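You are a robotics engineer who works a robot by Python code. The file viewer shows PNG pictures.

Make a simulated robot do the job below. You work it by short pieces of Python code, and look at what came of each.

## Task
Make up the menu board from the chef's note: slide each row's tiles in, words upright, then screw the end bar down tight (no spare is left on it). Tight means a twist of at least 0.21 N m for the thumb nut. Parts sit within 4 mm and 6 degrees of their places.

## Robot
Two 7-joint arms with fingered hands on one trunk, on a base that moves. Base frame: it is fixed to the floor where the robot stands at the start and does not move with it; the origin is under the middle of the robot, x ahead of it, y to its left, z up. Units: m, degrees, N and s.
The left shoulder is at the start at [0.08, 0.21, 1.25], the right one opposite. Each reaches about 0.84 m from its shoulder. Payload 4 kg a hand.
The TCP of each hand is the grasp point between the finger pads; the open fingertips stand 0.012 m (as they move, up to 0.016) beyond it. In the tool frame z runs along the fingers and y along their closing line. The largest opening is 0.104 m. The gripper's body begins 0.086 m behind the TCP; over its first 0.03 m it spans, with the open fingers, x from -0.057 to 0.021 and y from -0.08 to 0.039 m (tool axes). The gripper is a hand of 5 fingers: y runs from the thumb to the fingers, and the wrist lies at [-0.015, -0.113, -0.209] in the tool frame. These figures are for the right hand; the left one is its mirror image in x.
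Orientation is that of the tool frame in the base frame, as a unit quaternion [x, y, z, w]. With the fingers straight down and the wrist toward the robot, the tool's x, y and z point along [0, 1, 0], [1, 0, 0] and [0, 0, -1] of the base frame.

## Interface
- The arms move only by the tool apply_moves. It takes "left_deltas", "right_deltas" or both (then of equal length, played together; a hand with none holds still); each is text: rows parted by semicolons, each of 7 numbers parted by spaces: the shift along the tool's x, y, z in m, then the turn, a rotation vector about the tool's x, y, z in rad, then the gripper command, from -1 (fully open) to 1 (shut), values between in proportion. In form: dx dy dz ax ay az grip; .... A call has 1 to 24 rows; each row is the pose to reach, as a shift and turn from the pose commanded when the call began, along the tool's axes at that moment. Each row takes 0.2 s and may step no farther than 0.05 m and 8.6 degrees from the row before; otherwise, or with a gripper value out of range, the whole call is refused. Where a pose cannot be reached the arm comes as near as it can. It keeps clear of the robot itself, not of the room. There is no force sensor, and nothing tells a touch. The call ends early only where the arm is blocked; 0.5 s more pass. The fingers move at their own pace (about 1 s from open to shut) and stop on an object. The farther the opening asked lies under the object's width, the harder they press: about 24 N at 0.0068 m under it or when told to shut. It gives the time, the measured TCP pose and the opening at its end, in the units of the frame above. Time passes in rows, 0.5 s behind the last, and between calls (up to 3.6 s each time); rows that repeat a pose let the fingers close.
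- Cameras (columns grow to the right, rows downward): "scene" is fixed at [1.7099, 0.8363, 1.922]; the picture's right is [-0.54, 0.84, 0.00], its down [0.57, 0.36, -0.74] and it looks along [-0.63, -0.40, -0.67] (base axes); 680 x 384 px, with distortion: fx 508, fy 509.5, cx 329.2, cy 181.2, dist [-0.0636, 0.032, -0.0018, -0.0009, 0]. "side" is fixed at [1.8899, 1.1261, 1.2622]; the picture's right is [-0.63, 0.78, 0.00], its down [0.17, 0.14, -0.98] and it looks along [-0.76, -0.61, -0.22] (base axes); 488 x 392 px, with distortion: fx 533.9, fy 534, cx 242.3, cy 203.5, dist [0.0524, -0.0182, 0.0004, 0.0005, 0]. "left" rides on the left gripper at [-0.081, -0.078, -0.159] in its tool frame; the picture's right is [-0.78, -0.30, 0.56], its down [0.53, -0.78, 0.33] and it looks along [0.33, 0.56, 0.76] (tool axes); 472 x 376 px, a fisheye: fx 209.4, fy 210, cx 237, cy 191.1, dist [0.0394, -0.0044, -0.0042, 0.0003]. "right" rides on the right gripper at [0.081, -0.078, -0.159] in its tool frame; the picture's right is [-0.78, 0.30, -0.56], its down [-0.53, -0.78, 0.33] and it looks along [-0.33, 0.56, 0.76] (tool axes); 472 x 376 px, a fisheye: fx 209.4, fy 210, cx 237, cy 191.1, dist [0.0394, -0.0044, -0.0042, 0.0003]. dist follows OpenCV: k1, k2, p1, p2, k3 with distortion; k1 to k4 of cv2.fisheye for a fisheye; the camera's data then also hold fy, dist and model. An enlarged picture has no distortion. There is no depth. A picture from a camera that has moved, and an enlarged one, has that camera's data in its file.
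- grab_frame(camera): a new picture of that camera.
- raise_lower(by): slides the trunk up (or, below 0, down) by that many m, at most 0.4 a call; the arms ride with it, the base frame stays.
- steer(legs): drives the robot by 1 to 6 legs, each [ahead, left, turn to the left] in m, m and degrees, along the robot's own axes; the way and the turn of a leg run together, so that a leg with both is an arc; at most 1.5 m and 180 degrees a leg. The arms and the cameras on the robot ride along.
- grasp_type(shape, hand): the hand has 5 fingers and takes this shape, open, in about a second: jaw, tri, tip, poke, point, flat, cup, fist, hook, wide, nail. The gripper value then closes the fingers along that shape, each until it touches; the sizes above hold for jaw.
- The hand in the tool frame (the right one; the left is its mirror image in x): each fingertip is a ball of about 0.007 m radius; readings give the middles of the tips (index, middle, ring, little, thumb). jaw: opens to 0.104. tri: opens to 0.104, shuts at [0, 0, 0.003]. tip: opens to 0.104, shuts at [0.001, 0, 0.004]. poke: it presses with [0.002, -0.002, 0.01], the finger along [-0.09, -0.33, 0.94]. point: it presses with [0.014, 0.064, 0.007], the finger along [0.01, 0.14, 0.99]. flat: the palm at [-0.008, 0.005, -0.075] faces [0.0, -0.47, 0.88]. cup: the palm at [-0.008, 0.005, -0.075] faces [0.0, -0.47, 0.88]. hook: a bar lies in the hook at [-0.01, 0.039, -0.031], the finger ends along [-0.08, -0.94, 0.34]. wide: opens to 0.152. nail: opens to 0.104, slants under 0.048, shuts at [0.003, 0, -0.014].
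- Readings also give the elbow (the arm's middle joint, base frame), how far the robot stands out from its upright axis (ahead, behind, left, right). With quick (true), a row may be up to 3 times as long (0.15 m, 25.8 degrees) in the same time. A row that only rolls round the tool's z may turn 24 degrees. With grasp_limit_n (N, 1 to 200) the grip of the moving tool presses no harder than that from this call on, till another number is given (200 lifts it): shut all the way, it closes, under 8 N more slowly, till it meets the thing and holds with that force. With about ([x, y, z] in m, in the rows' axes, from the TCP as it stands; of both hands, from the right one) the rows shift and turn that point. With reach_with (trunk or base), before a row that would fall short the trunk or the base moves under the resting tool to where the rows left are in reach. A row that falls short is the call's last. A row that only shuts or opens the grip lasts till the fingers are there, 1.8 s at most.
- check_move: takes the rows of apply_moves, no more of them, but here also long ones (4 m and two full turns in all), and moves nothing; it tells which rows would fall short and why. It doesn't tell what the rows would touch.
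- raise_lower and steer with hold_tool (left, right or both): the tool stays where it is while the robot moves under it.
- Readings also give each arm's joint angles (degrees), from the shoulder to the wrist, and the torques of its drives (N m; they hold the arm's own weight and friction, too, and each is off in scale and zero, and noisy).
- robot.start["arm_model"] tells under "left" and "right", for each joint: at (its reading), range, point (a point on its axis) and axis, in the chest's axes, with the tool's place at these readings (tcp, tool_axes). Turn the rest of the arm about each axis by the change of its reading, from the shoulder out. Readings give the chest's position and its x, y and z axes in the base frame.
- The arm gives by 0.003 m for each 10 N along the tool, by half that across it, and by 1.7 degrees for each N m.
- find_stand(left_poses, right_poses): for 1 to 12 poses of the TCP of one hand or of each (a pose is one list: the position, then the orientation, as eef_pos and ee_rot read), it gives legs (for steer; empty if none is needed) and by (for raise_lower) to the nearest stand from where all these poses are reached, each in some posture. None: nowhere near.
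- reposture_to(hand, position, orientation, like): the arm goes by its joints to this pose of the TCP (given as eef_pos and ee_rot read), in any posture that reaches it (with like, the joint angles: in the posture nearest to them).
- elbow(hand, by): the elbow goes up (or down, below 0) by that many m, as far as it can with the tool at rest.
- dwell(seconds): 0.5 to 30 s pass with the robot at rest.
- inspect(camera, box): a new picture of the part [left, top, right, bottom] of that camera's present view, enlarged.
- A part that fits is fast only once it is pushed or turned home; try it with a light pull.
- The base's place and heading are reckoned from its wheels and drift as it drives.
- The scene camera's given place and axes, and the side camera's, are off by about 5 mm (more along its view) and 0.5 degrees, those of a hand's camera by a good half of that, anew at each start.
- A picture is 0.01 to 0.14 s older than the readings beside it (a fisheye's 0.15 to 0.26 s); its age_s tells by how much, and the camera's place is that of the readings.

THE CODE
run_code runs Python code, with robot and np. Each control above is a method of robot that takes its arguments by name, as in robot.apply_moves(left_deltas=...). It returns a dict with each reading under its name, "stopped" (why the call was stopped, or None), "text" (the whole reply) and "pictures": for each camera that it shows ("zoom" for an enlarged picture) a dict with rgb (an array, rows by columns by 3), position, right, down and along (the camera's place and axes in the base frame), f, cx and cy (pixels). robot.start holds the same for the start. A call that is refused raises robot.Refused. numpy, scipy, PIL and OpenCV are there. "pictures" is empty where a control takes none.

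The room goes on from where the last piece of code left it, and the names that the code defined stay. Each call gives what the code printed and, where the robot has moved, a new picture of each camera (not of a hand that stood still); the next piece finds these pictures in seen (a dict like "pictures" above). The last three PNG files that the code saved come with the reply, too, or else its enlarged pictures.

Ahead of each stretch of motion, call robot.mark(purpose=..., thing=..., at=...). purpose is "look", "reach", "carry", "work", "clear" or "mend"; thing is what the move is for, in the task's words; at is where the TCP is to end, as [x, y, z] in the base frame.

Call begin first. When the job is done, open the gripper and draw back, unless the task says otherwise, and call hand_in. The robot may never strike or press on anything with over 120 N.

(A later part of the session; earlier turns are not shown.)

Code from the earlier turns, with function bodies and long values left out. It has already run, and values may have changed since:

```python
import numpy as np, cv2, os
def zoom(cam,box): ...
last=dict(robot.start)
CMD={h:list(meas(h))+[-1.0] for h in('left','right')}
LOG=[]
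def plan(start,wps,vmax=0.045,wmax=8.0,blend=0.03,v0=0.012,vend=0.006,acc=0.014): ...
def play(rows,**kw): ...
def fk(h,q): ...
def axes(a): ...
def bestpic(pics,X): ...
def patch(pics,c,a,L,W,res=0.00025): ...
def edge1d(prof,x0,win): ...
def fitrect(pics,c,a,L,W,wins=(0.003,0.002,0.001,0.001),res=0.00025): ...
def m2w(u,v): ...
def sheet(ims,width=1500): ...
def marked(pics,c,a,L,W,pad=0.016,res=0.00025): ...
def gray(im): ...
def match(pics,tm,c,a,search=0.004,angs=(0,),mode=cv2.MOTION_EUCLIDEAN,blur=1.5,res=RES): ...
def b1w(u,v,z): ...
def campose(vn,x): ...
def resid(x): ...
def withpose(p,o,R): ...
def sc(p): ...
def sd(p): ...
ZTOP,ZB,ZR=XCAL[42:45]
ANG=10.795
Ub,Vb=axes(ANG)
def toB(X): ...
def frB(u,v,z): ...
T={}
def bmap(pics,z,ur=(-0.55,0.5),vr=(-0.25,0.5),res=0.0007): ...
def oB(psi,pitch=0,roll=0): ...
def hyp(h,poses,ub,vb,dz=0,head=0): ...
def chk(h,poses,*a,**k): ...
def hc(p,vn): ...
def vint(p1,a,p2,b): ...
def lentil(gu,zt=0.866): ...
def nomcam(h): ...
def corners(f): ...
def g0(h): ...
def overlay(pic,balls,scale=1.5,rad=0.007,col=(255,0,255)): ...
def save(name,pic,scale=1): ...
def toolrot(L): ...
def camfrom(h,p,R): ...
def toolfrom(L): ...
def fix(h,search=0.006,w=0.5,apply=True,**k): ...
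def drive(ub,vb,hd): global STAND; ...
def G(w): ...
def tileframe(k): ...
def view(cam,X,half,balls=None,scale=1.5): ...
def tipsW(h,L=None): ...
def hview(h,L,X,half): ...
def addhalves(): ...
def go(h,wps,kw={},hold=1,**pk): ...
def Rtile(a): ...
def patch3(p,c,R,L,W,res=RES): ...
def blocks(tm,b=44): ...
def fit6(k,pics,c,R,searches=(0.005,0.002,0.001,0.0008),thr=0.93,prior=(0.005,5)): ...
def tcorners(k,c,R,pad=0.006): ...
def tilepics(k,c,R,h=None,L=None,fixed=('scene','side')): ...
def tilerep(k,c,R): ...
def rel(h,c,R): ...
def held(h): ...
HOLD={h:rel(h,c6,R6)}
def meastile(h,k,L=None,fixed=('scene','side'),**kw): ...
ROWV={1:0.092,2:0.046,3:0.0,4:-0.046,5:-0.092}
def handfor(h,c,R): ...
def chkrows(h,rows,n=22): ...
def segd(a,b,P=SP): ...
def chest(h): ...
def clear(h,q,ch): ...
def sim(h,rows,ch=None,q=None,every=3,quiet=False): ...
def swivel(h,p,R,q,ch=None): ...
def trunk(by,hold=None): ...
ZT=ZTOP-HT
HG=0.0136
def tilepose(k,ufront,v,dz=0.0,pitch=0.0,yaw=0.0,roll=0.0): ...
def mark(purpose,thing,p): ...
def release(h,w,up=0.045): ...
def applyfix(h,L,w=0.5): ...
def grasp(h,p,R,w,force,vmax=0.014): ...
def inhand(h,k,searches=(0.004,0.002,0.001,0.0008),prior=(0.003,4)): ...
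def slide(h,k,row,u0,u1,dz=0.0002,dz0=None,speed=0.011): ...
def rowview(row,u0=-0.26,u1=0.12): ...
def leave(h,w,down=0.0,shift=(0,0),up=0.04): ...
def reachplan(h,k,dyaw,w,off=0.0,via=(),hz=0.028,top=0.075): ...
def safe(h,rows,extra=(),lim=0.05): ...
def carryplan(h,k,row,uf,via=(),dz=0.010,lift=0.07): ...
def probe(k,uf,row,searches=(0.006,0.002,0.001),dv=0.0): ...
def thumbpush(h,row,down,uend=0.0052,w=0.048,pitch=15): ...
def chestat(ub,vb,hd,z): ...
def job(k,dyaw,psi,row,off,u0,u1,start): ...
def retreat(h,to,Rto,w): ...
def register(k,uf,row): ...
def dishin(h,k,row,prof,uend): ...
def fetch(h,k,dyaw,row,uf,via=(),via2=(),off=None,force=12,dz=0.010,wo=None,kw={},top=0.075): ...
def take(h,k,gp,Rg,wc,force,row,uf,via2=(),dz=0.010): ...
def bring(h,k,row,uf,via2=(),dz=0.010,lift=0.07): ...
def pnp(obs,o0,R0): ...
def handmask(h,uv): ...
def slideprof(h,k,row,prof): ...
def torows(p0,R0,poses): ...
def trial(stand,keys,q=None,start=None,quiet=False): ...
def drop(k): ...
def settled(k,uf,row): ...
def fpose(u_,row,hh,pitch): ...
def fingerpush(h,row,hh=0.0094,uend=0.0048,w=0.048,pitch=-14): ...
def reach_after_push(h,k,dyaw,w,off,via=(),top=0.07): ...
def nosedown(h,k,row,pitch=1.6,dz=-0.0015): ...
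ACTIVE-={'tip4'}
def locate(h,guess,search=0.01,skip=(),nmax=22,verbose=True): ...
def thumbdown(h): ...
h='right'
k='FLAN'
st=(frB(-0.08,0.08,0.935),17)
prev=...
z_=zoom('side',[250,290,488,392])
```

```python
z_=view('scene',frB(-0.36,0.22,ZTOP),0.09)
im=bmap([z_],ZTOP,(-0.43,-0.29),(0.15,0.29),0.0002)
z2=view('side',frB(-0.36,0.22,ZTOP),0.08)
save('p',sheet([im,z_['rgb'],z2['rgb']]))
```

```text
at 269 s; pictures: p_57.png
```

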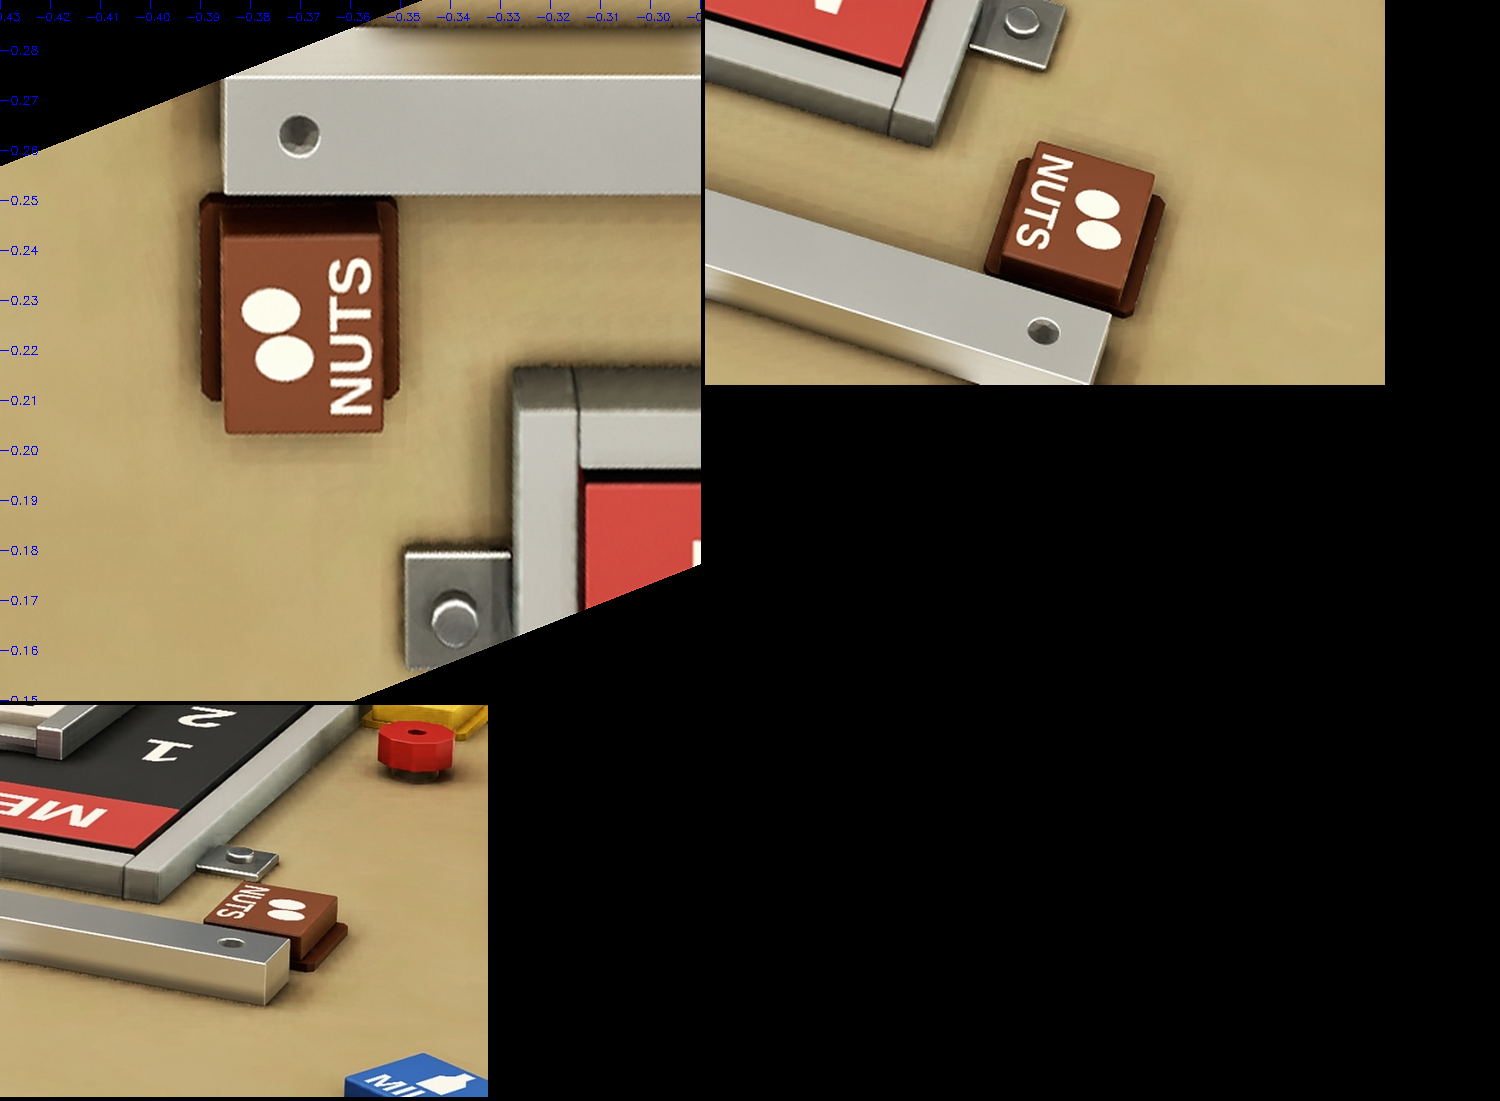

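```python
register('FLAN',-0.066,5); ACTIVE.discard('tip5')
k='NUTS'; CUR='NUTS tile'
c,a,u,v=tileframe(k); mark('reach',CUR,np.r_[c[:2],ZT+HG])
r=drive(-0.2,-0.335,8)
L=fix(h,search=0.02,w=1.0,apply=False)
if L is not None:
    L2=fix(h,search=0.02,w=1.0,apply=False)
    print(L2['p']-L['p'])
```

```text
fit FLAN blocks [114, 114] med 0.10 sd [0.04 0.03 0.02] [0.03 0.11 0.04]
  FLAN centre(B) [-0.001  -0.0918  0.8775] yaw 0.22 rear up 0.00 top side up -0.14 front [-0.066  -0.092   0.8775] rear [ 0.064  -0.0915  0.8775]
leg [0.1036 0.0092] 19.895000000000003 now [-0.2007 -0.3392  0.    ] 7.404999999999999 None
left t 271.2 pos [0.5911 0.8647 1.0954] err mm [ 0.9 -2.5 -1. ] rot err [0.06 0.08 0.12] open 0.1039 q [54.8, 33.7, 16.7, 118.8, 49.7, -115.9, -33.6] 
right t 271.2 pos [0.8149 0.3005 0.9319] err mm [ 6.2 -0.2 -2.4] rot err [-0.11  0.3   0.25] open 0.0445 q [72.1, 63.3, -110.3, 127.9, 27.9, -65.2, 54.1] 
right n 20 rms 0.28 worst MENU 0.47 sd mm [0.41 0.32 0.21]
 TCP(B) [-0.0987  0.0676  0.9341] minus cmd (u,v,z mm) [-1.4  2.3 -0.2] rot [-0.17 -0.16  0.47]
right n 20 rms 0.28 worst MENU 0.47 sd mm [0.41 0.32 0.21]
 TCP(B) [-0.0987  0.0676  0.9341] minus cmd (u,v,z mm) [-1.4  2.3 -0.2] rot [-0.17 -0.16  0.47]
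[-0. -0. -0.]
at 271 s; pictures: scene, right, left, side, 1102_zoom.png, 1103_zoom.png, 1104_zoom.png
```

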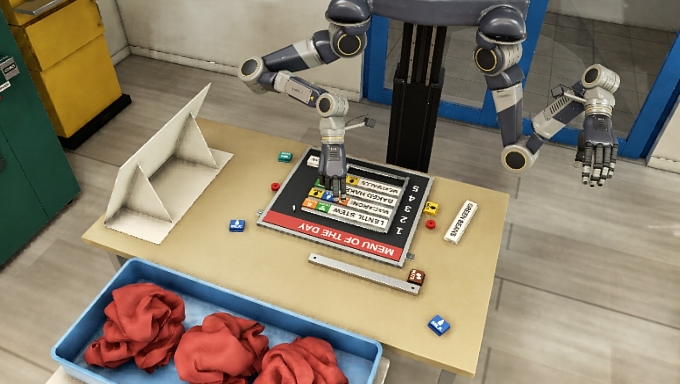

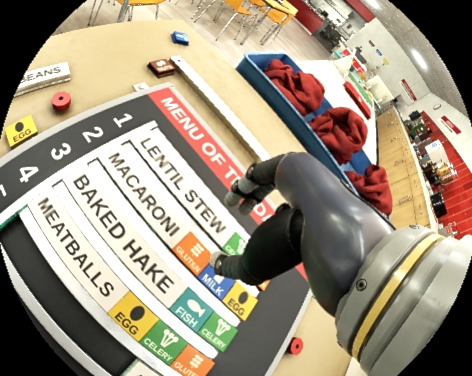

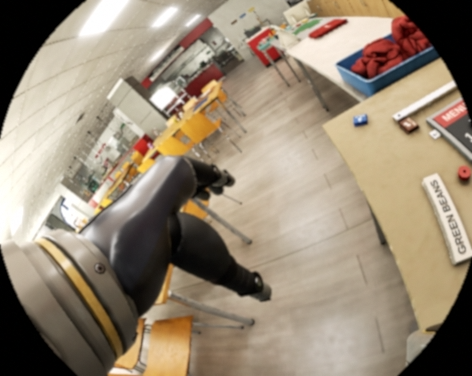

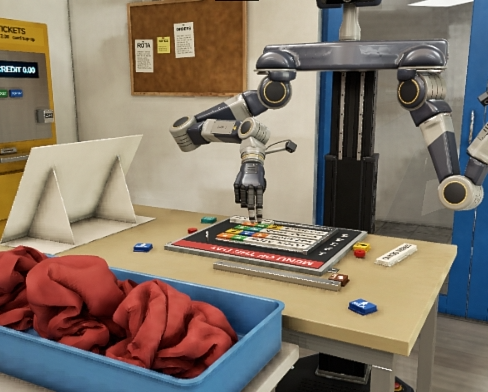

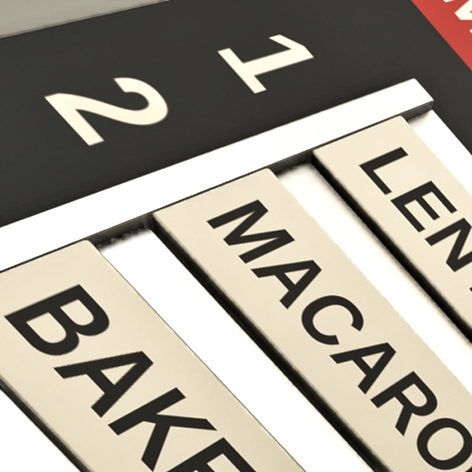

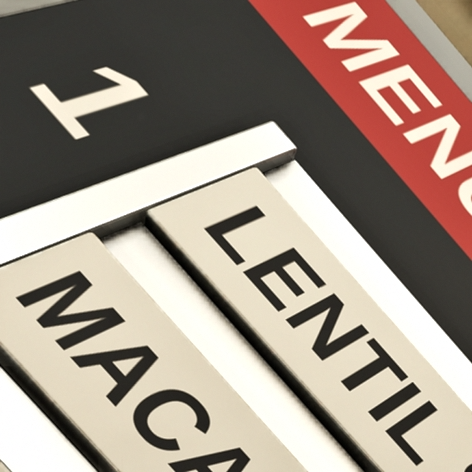

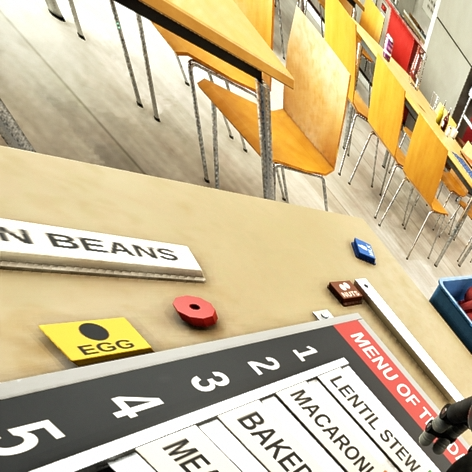

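```python
applyfix(h,L,1.0)
rows,gp,Rg=reachplan(h,k,0,0.044,off=0.003,top=0.068)
if safe(h,rows,[(gp,Rg,0)],lim=0.035):
    mark('reach',CUR,gp); r=play({h:rows+[rows[-1]]*3})
    L=fix(h)
    if L: save('p',sheet([overlay(hview(h,L,gp,50),tipsW(h)),overlay(view('scene',gp+[0,0,0.02],0.09),tipsW(h))]))
```

```text
12 rows; every row is in reach ; clear 0.079 elbow min z 1.12 end [-0.04  0.04  1.14] [ -4.  69. -82.  32. 104. -54. -61.] True
right t 274.9 pos [0.9215 0.5958 0.8903] err mm [ 6.  -2.5 -2.7] rot err [ 0.22  0.14 -0.34] open 0.0445 q [-1.2, 70.8, -80.3, 37.0, 101.4, -55.9, -56.4] 
right n 4 rms 0.05 worst BEANS_m 0.07 sd mm [0.53 0.76 0.41]
 TCP(B) [-0.3712  0.2281  0.8919] minus cmd (u,v,z mm) [-1.5  2.2 -1.1] rot [0.01 0.02 0.12]
at 275 s; pictures: scene, right, side, p_58.png
```

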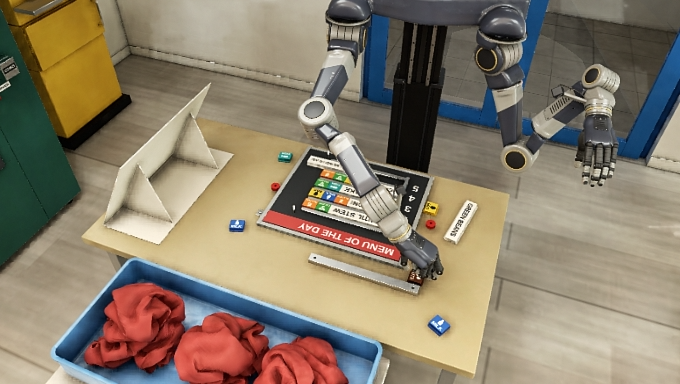

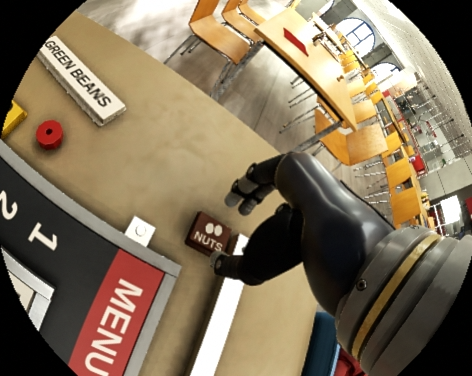

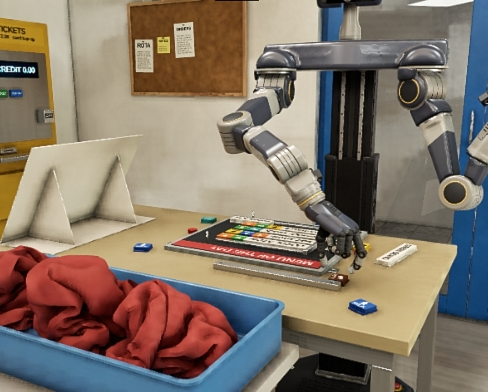

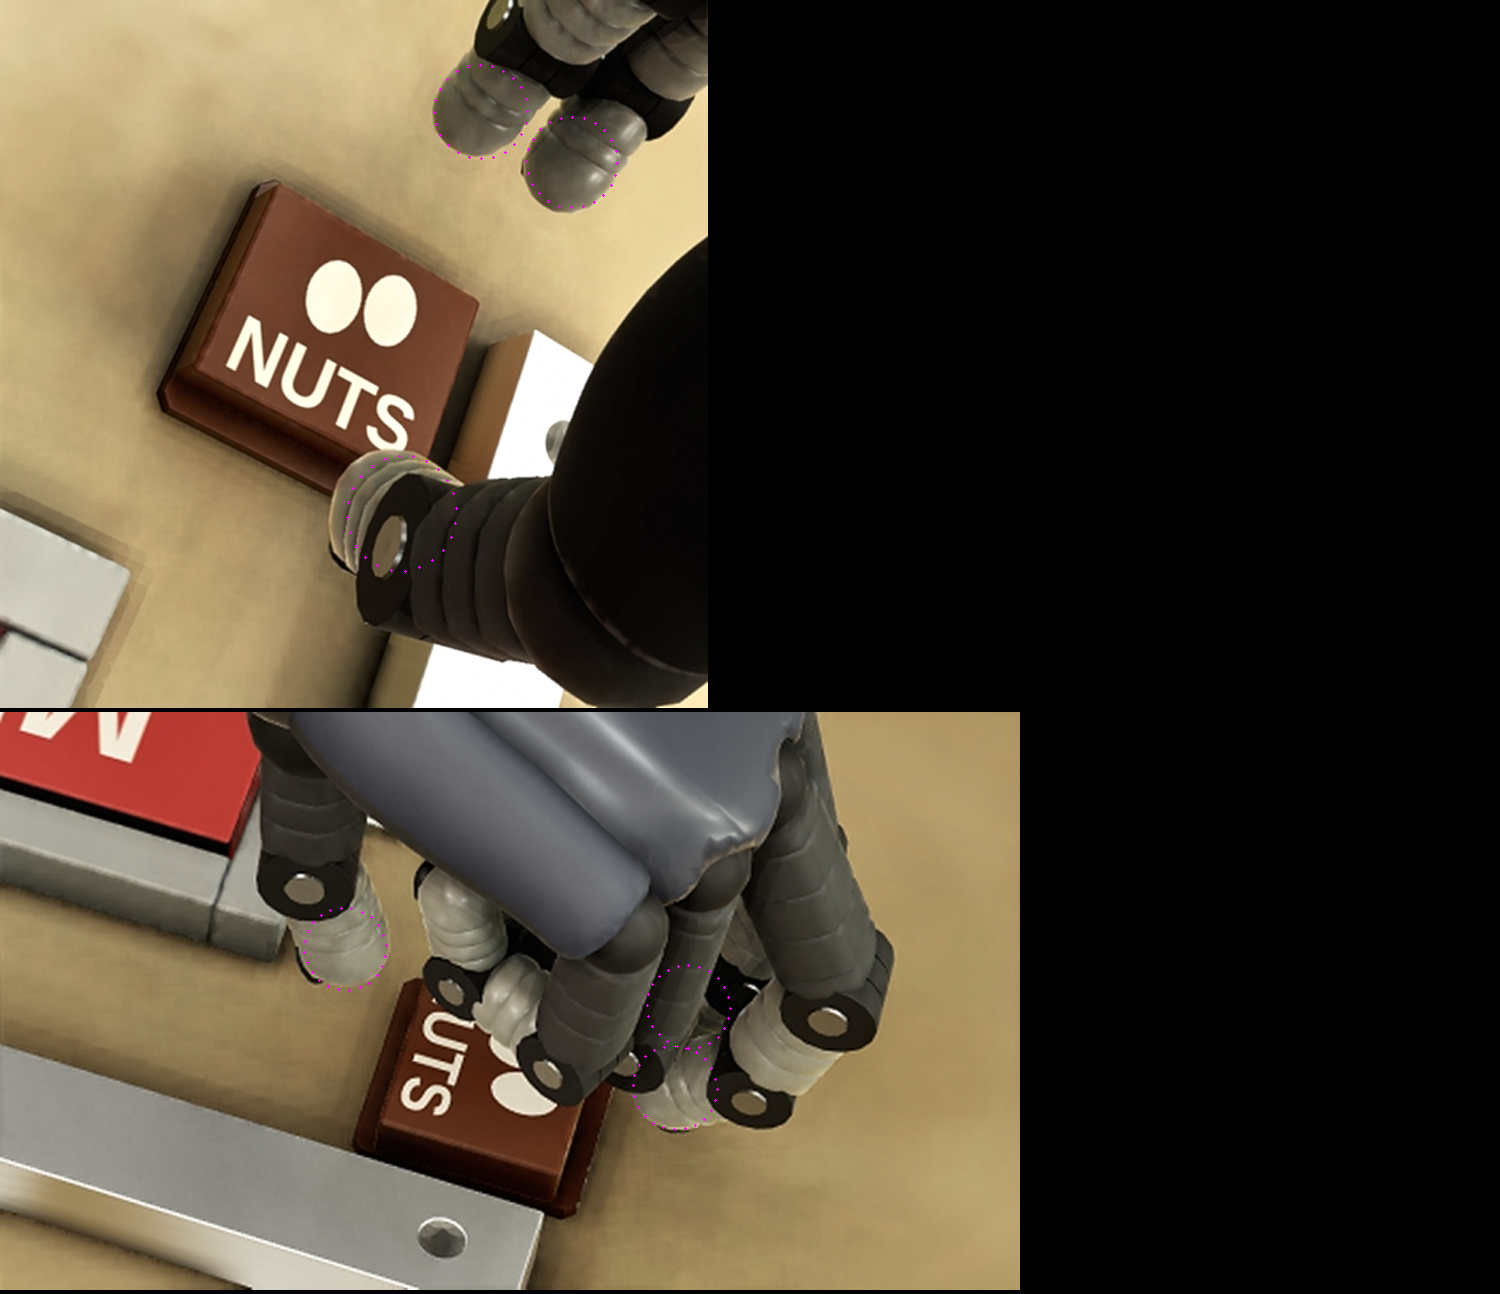

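```python
r=grasp(h,gp,Rg,0.022,12); drop(k); HOLD[h]=rel(h,T[k][0],Rtile(T[k][1])); ps=inhand(h,k)
save('p',sheet([overlay(p_,[]) for p_ in ps]))
st=(frB(0.04,-0.08,0.94),0)
for s in [(-0.2,-0.44,-12,1.246),(-0.2,-0.42,-12,1.246),(-0.2,-0.44,-5,1.246),(-0.2,-0.45,-8,1.246)]:
    trial(s,['N5','EGGb'],start=st,q=np.array([72.1, 63.3, -110.3, 127.9, 27.9, -65.2, 54.1]))
```

```text
right t 277.3 pos [0.9181 0.5933 0.8657] err mm [ 2.6 -5.   0.7] rot err [ 0.22  0.14 -0.34] open 0.0293 q [-2.3, 68.0, -79.3, 34.2, 101.0, -54.4, -59.5] 
[[0.0077, 0.02, 0.0033], [-0.009, 0.0211, 0.0035]] [0.0004, -0.0223, 0.0025]
 fit NUTS blocks [28] med 0.04 sd [0.26 0.39 0.7 ] [0.58 0.55 0.25]
  NUTS centre(B) [-0.3697  0.2236  0.8619] yaw 90.85 rear up 0.83 top side up -0.85 front [-0.3694  0.2036  0.8616] rear [-0.37    0.2436  0.8621]
  in hand [ 2.3 -0.   3.1]
(-0.2, -0.44, -12, 1.246) N5 c0.18 z1.08 J1=81 | EGGb c0.15 z1.03 J1=62
(-0.2, -0.42, -12, 1.246) N5 c0.17 z1.08 J1=86 | EGGb c0.14 z1.01 J1=67
(-0.2, -0.44, -5, 1.246) N5 c0.17 z1.08 J1=95 | EGGb c0.14 z1.01 J1=76
(-0.2, -0.45, -8, 1.246) N5 c0.18 z1.08 J1=86 | EGGb c0.15 z1.03 J1=67
at 277 s; pictures: scene, right, side, p_59.png
```

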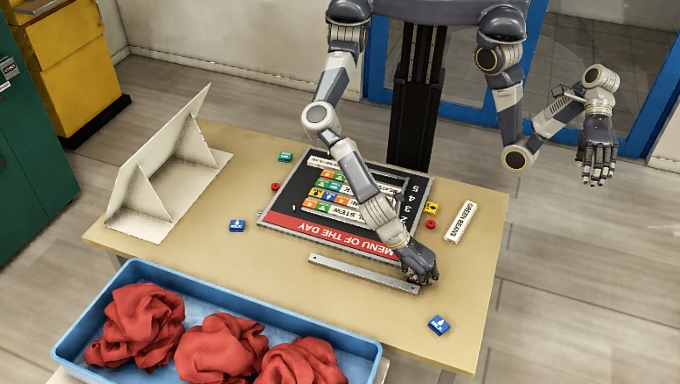

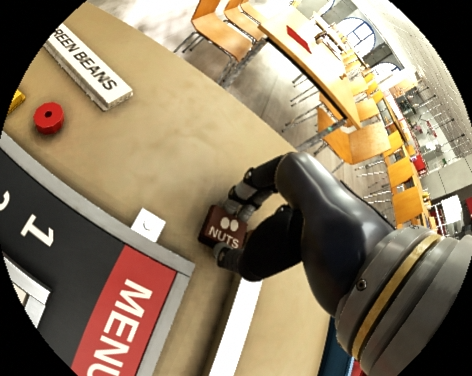

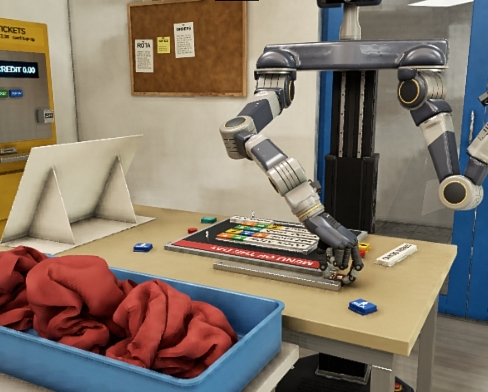

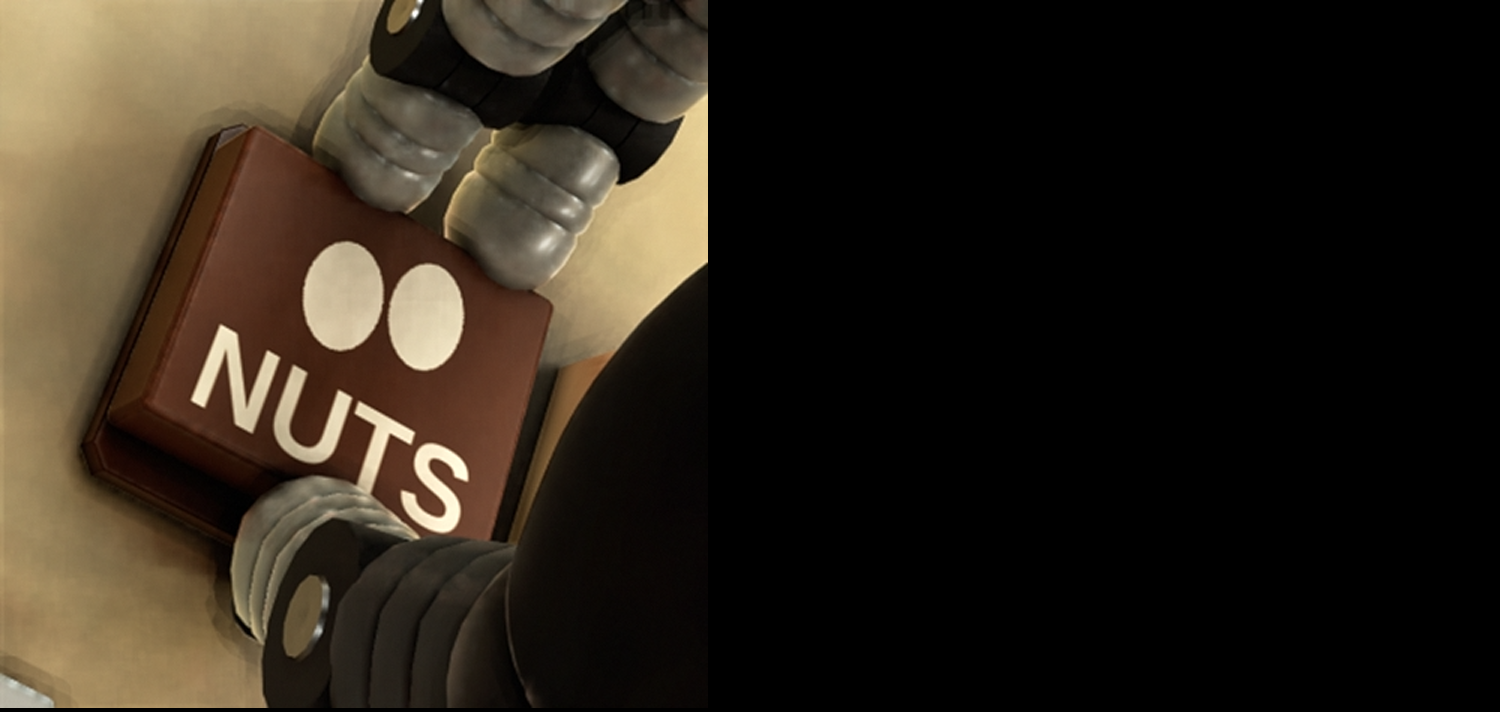

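```python
ph,Rh=handfor(h,*tilepose(k,0.070,ROWV[5],0.010))
rows=plan(CMD[h],[(CMD[h][0]+[0,0,0.075],None,None),(frB(-0.06,0.075,0.945),oB(19),None)],vmax=0.045,wmax=8.3,blend=0.04,v0=0.008,vend=0.012)
if safe(h,rows,lim=0.035):
    mark('carry',CUR,ph); r=play({h:rows})
    print(r['right_opening'])
    if r['right_opening']>0.026:
        r=drive(-0.2,-0.44,-11)
        L=fix(h,search=0.02,w=1.0)
        ps=inhand(h,k)
        save('p',sheet([overlay(p_,[]) for p_ in ps]))
```

```text
13 rows; every row is in reach ; clear 0.075 elbow min z 1.14 end [ 0.27 -0.15  1.16] [  76.   72. -108.  128.   37.  -62.   52.] True
right t 280.6 pos [0.8267 0.2631 0.9452] err mm [ 1.5 -2.8  0.2] rot err [ 0.37  0.18 -0.21] open 0.0275 q [76.5, 72.4, -108.1, 129.0, 36.8, -62.2, 52.3] 
0.0275
leg [-0.1013 -0.0039] -18.405 now [-0.2033 -0.4425  0.    ] -11.295 None
left t 282.4 pos [0.6511 0.7515 1.0979] err mm [ 0.1 -6.9  1.5] rot err [-0.   -0.27 -0.1 ] open 0.1039 q [54.9, 34.2, 16.7, 118.8, 49.7, -116.3, -33.1] 
right t 282.4 pos [0.68   0.1044 0.9444] err mm [-0.8 -9.  -0.6] rot err [ 0.41 -0.04 -0.22] open 0.0279 q [76.7, 72.4, -108.2, 129.0, 36.8, -62.0, 52.1] 
right n 22 rms 0.12 worst MEAT_r 0.27 sd mm [0.25 0.27 0.37]
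 TCP(B) [ 0.0672 -0.0947  0.9464] minus cmd (u,v,z mm) [4.5 0.7 1.4] rot [-0.15  0.21  0.  ]
 fit NUTS blocks [25] med 0.03 sd [0.45 0.3  0.81] [0.59 0.65 0.24]
  NUTS centre(B) [ 0.0651 -0.0952  0.9433] yaw 0.05 rear up -0.30 top side up -0.62 front [ 0.0451 -0.0952  0.9434] rear [ 0.0851 -0.0952  0.9432]
  in hand [ 2.  -0.5  3.1]
at 282 s; pictures: scene, right, left, side, p_60.png
```

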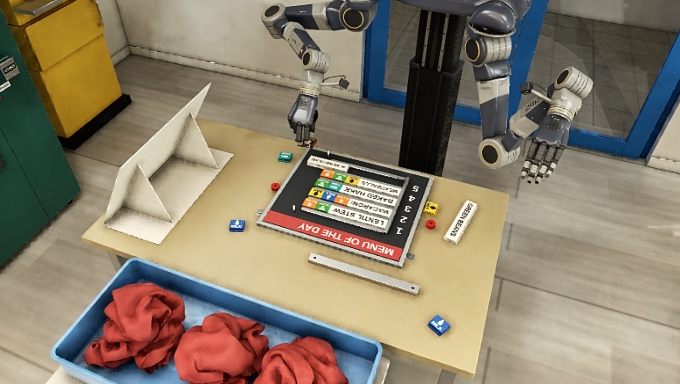

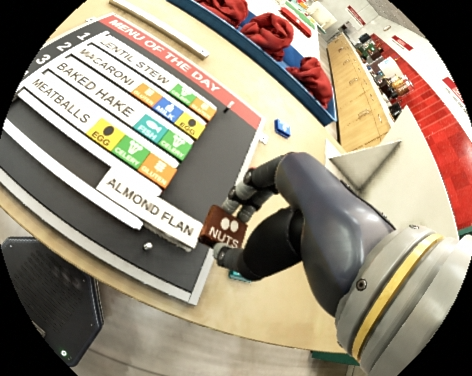

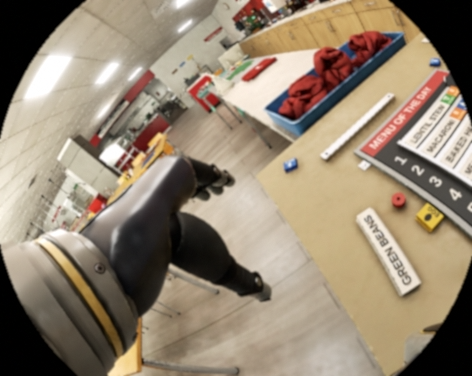

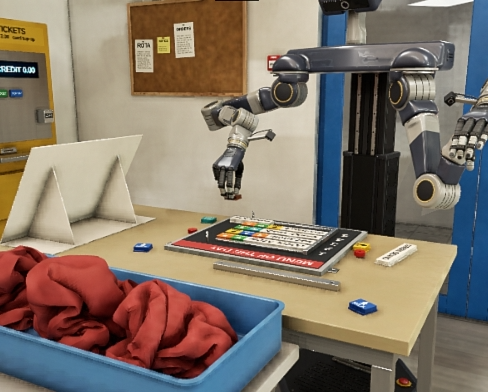

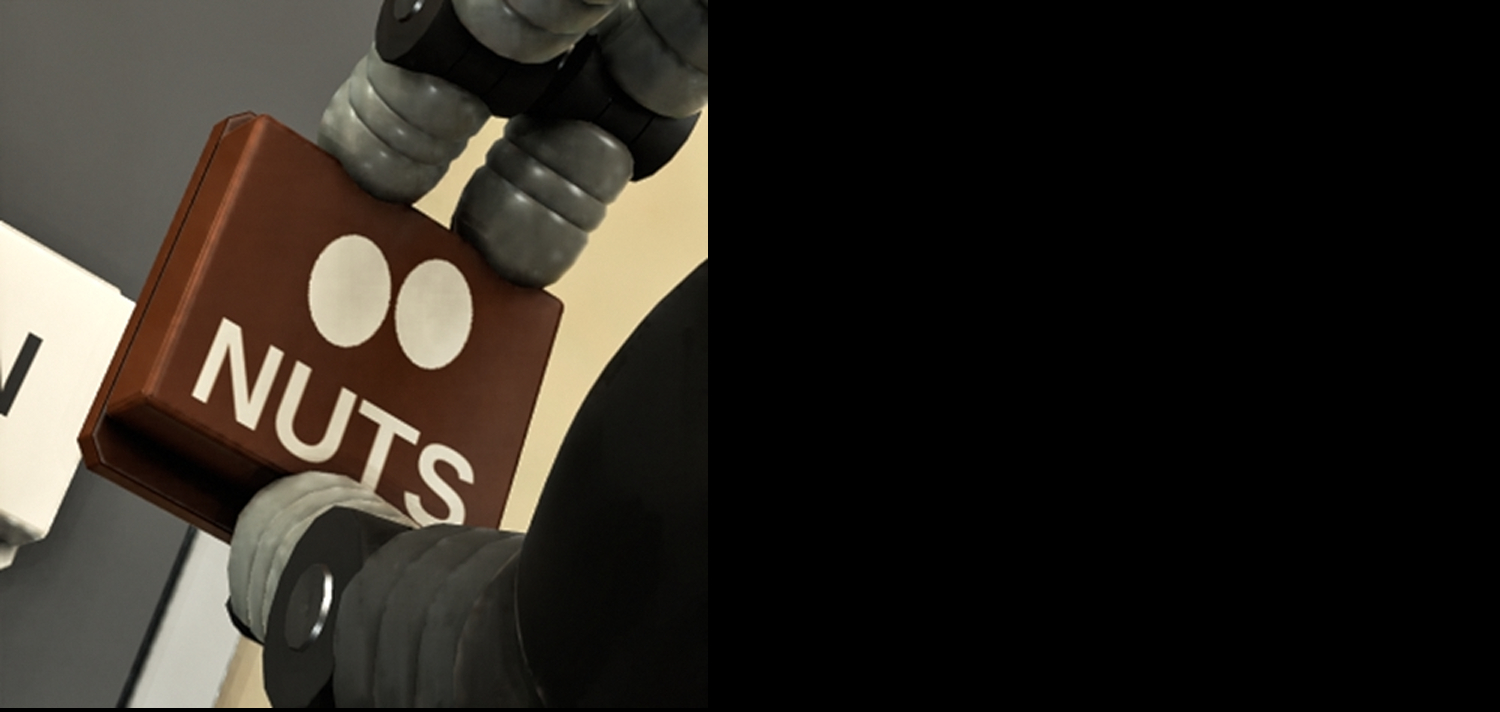

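```python
drop('FLAN')
ph,Rh=handfor(h,*tilepose(k,0.072,ROWV[5],0.007))
rows=plan(CMD[h],[(ph+[0,0,0.025],Rh,None),(ph,Rh,None,0.015)],vmax=0.03,blend=0.02,v0=0.012,vend=0.003)
ex=[handfor(h,*tilepose(k,u_,ROWV[5]))+(0,) for u_ in(0.07,0.015)]
if safe(h,rows,ex,lim=0.035):
    mark('carry',CUR,ph); r=play({h:rows+[rows[-1]]*3}); L=fix(h); ps=inhand(h,k); H1=HOLD[h]; ps2=meastile(h,k)
    save('p',sheet([overlay(view('side',frB(0.07,ROWV[5],ZB+0.015),0.07),tipsW(h))]))
```

```text
5 rows; every row is in reach ; clear 0.237 elbow min z 1.09 end [ 0.28 -0.4   1.09] [  75.   58. -119.  123.   19.  -62.   54.] True
right t 284.7 pos [0.6907 0.0797 0.8841] err mm [ 0.2 -3.7 -3.4] rot err [ 0.04 -0.01 -0.18] open 0.0279 q [82.5, 67.0, -118.1, 120.7, 28.4, -51.3, 47.4] 
right n 17 rms 0.11 worst MEAT_r 0.24 sd mm [0.18 0.28 0.37]
 TCP(B) [ 0.0937 -0.0933  0.8873] minus cmd (u,v,z mm) [-0.3 -1.8 -0.2] rot [ 0.03 -0.    0.08]
 fit NUTS blocks [25] med 0.03 sd [0.46 0.3  0.8 ] [0.59 0.64 0.25]
  NUTS centre(B) [ 0.0917 -0.0936  0.884 ] yaw 0.11 rear up -0.10 top side up 0.07 front [ 0.0717 -0.0937  0.884 ] rear [ 0.1117 -0.0936  0.884 ]
  in hand [ 2.  -0.4  3.3]
 fit NUTS blocks [9, 10] med 0.06 sd [0.13 0.1  0.13] [0.59 0.54 0.42]
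  NUTS centre(B) [ 0.092  -0.0931  0.8837] yaw 0.22 rear up -0.12 top side up 0.21 front [ 0.072  -0.0932  0.8837] rear [ 0.112  -0.0931  0.8836]
  in hand [1.7 0.1 3.6] [   0.1 -179.8   -0.4]
at 285 s; pictures: scene, right, side, p_61.png
```

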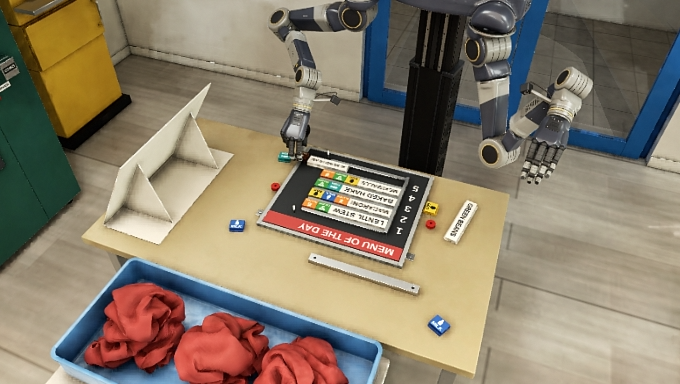

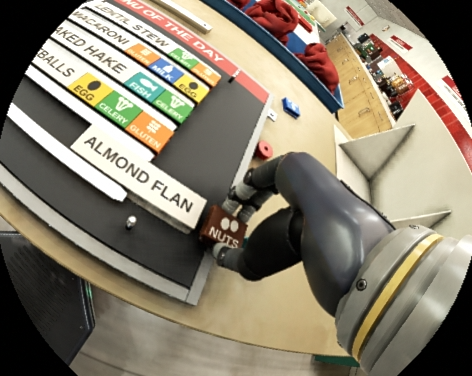

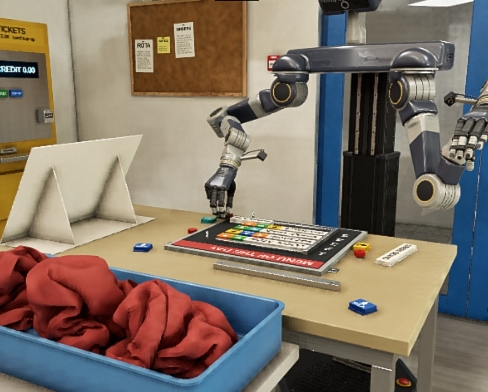

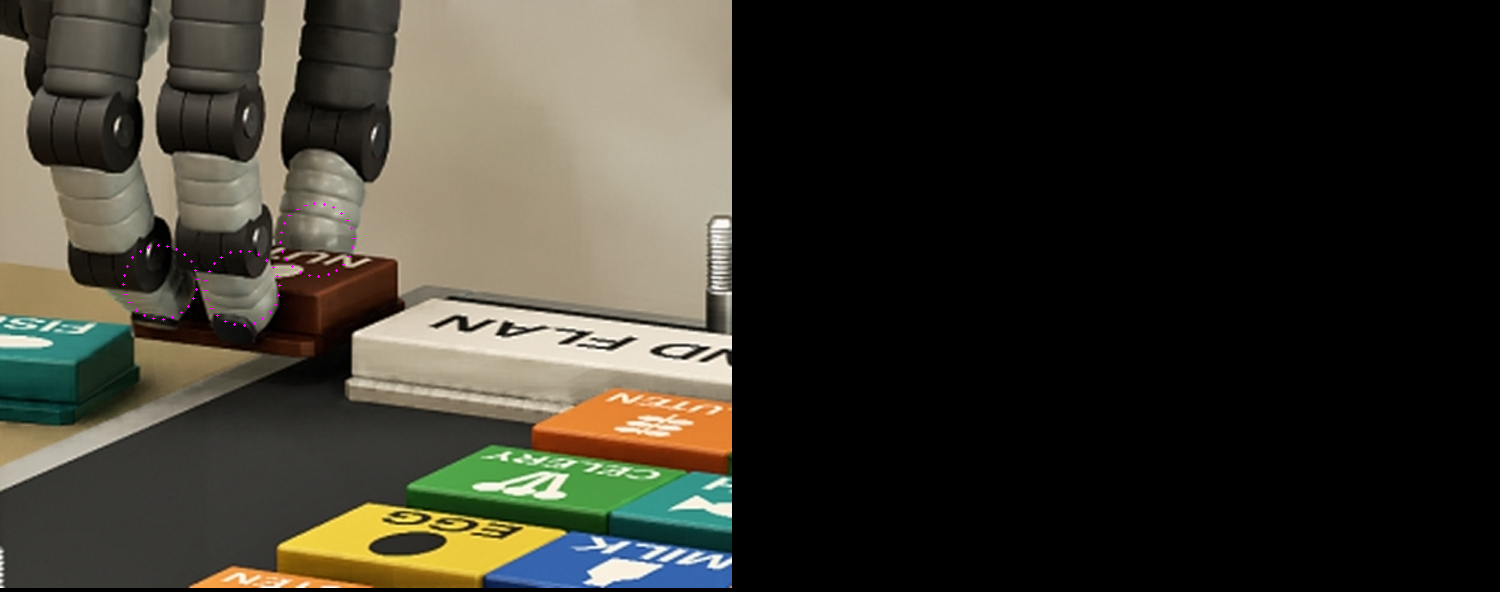

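```python
r=slideprof(h,k,5,[(0.068,0.0007,0.005),(0.05,0.0,0.007),(0.014,-0.0008,0.009)])
ok=settled(k,0.014,5); print(ok)
f=probe('FLAN',-0.116,5)
save('p',sheet([overlay(view('side',frB(0.03,ROWV[5],ZB+0.015),0.07),tipsW(h))]))
```

```text
right t 287.0 pos [0.6812 0.1369 0.8778] err mm [ 2.2 -3.7 -2.4] rot err [ 0.29 -0.25  0.  ] open 0.0274 q [74.8, 57.9, -118.6, 122.9, 18.3, -62.4, 54.4] 
 fit NUTS blocks [7, 8] med 0.11 sd [0.17 0.13 0.19] [0.83 0.71 0.57]
  NUTS centre(B) [ 0.0338 -0.0915  0.8777] yaw 1.98 rear up -0.46 top side up 0.04 front [ 0.0138 -0.0921  0.8778] rear [ 0.0538 -0.0908  0.8775]
True
 fit FLAN blocks [114, 114] med 0.04 sd [0.03 0.02 0.02] [0.03 0.11 0.04]
  FLAN centre(B) [-0.0519 -0.0916  0.8773] yaw 0.75 rear up 0.02 top side up -0.06 front [-0.1168 -0.0924  0.8772] rear [ 0.0131 -0.0907  0.8773]
at 287 s; pictures: scene, right, side, p_62.png
```

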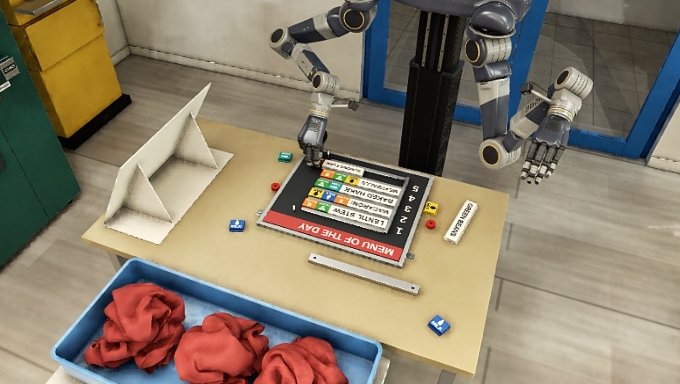

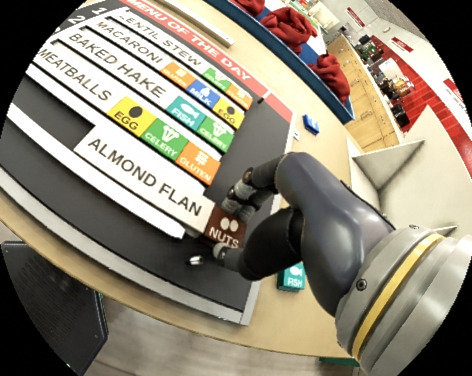

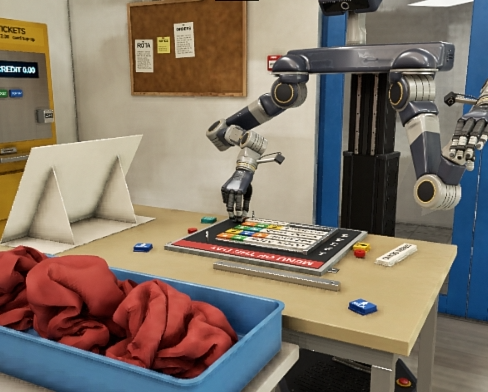

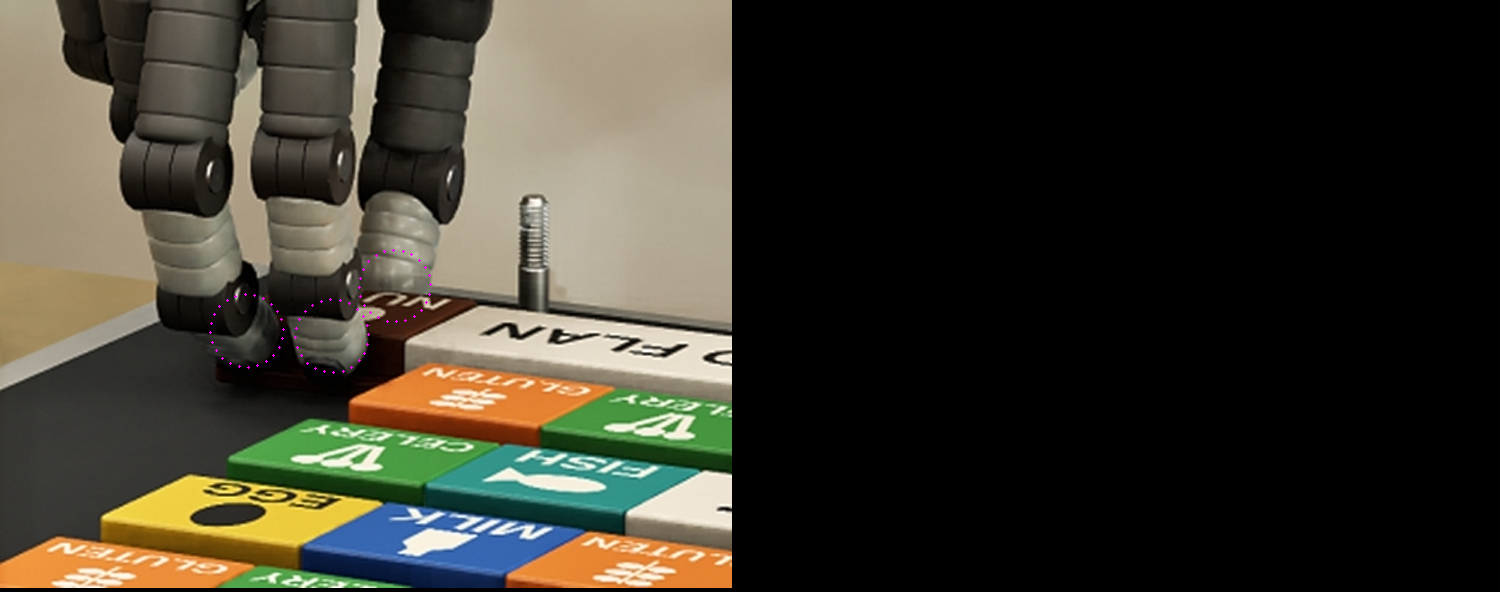

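```python
r=leave(h,0.044,down=0.0004,up=0.045)
probe('NUTS',0.014,5)
z_=view('scene',frB(-0.35,-0.01,ZTOP),0.12)
im=bmap([z_],ZTOP,(-0.42,-0.30),(-0.09,0.06),0.0002)
z2=view('side',frB(-0.35,-0.01,ZTOP),0.08)
save('p',sheet([im,z_['rgb'],z2['rgb']]))
print(toB(T['EGGb'][0]),T['EGGb'][1]-ANG, toB(last['left_elbow']),toB(last['left_eef_pos']))
```

```text
right t 289.2 pos [0.6826 0.1369 0.9237] err mm [ 3.6 -3.7 -1.1] rot err [ 0.29 -0.25  0.  ] open 0.0445 q [72.1, 61.9, -110.3, 127.6, 26.5, -68.3, 53.5] 
 fit NUTS blocks [24, 28] med 0.04 sd [0.07 0.05 0.05] [0.18 0.23 0.19]
  NUTS centre(B) [ 0.0333 -0.0919  0.8773] yaw 0.68 rear up -0.04 top side up -0.08 front [ 0.0133 -0.0921  0.8773] rear [ 0.0533 -0.0917  0.8773]
[-0.347  -0.0332  0.8634] 88.58409915316113 [-0.4903 -0.211   0.985 ] [-0.5687 -0.0042  1.096 ]
at 289 s; pictures: scene, right, side, p_63.png
```

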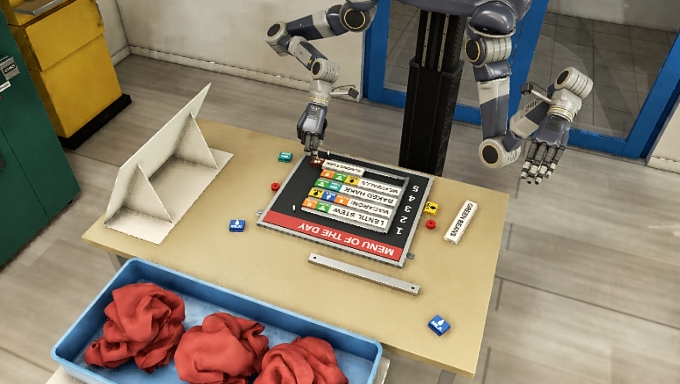

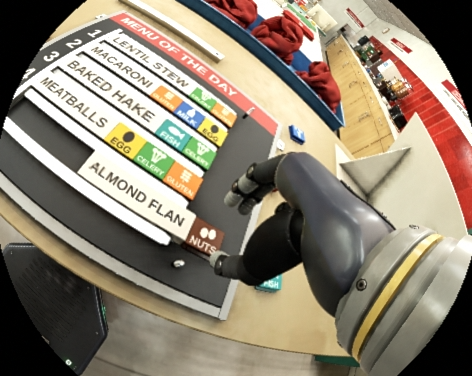

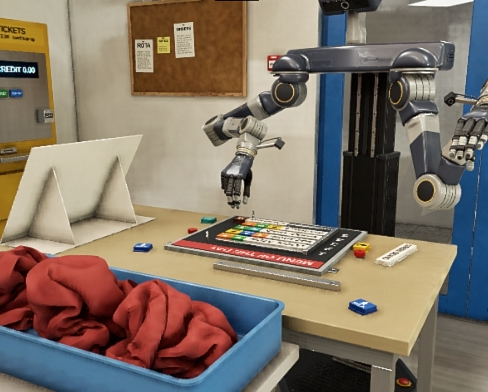

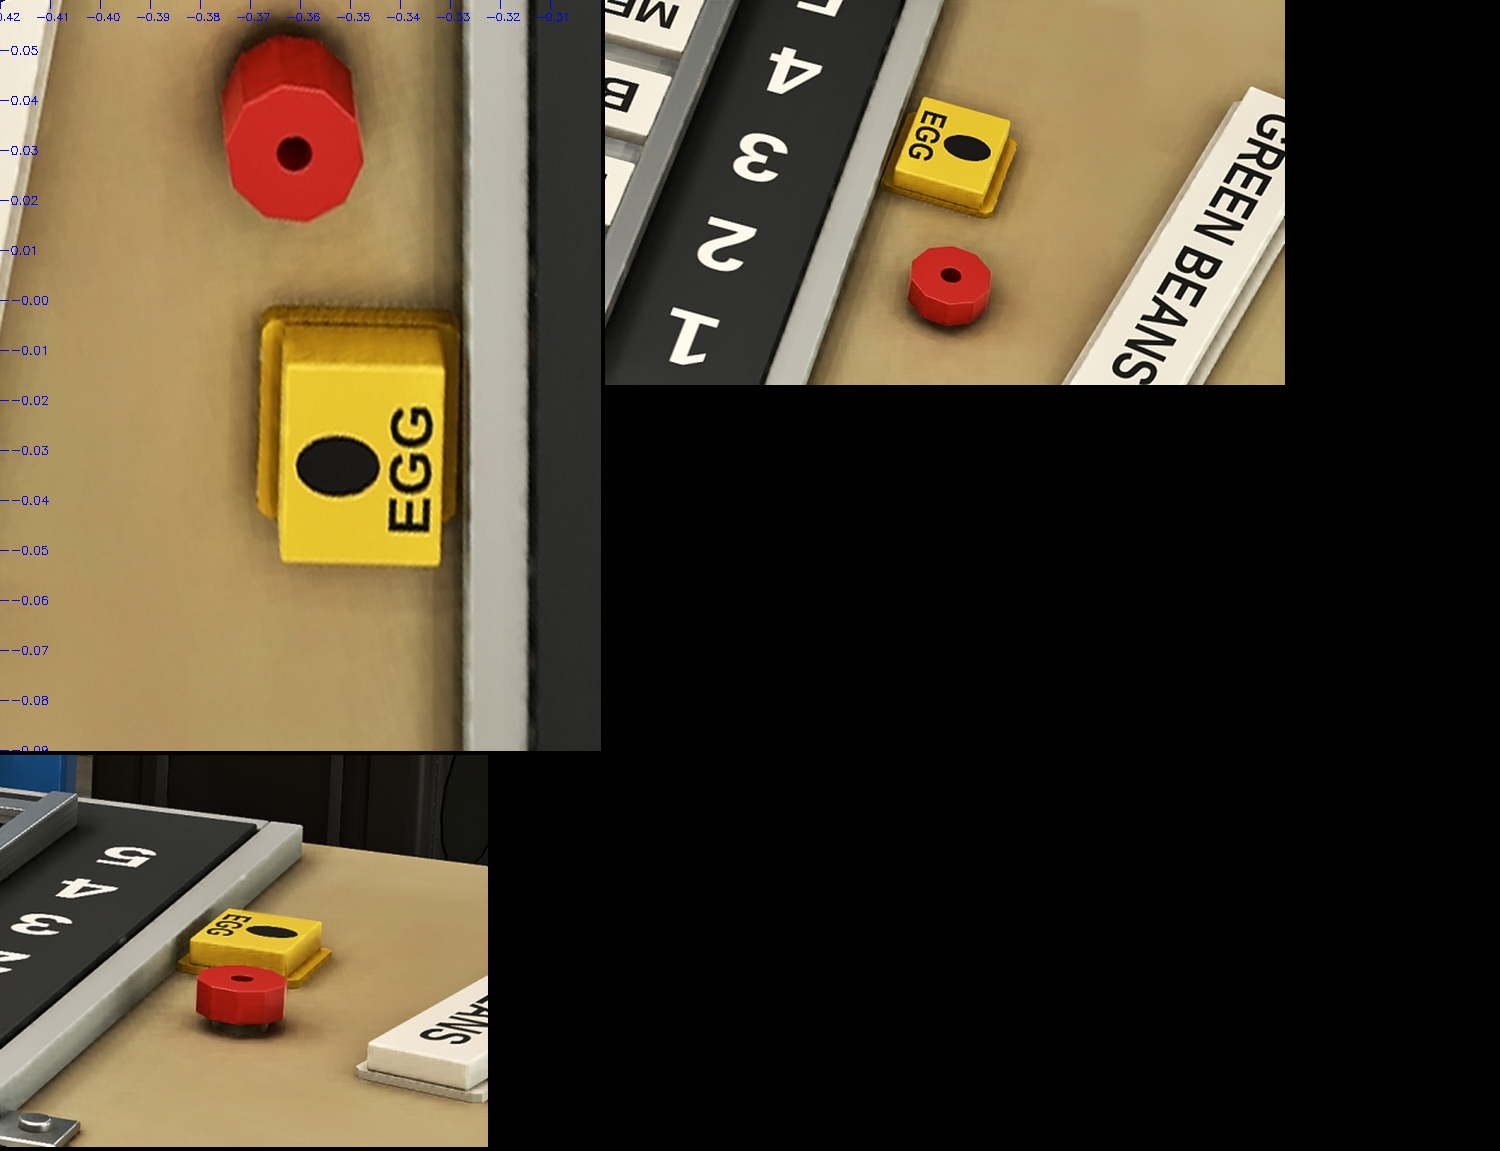

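```python
k='EGGb'; CUR='EGG tile'
rows,gp,Rg=reachplan(h,k,-90,0.052,off=-0.0005,via=[(frB(-0.02,-0.07,0.94),oB(0))],top=0.07)
gp=gp-Ub*0.001-[0,0,0.0005]
if safe(h,rows,[(gp,Rg,0)],lim=0.035):
    mark('reach',CUR,gp); r=play({h:rows+[rows[-1]]*3})
    L=fix(h)
    if L: save('p',sheet([overlay(hview(h,L,gp,50),tipsW(h)),overlay(view('side',gp+[0,0,0.02],0.09),tipsW(h))]))
```

```text
13 rows; every row is in reach ; clear 0.201 elbow min z 1.06 end [-0.04 -0.17  1.07] [-28.  56. -78.  70.  17. -86.  87.] True
right t 293.1 pos [0.6683 0.5242 0.8925] err mm [ 3.7 -3.2 -0.5] rot err [ 0.34 -0.13 -0.13] open 0.0508 q [-27.4, 57.9, -76.8, 73.4, 18.4, -89.2, 86.3] 
right n 7 rms 0.06 worst BEANS_m 0.1 sd mm [0.26 0.64 0.38]
 TCP(B) [-0.3466 -0.0343  0.8938] minus cmd (u,v,z mm) [ 0.3 -0.6  0.8] rot [0.16 0.08 0.15]
at 293 s; pictures: scene, right, side, p_64.png
```

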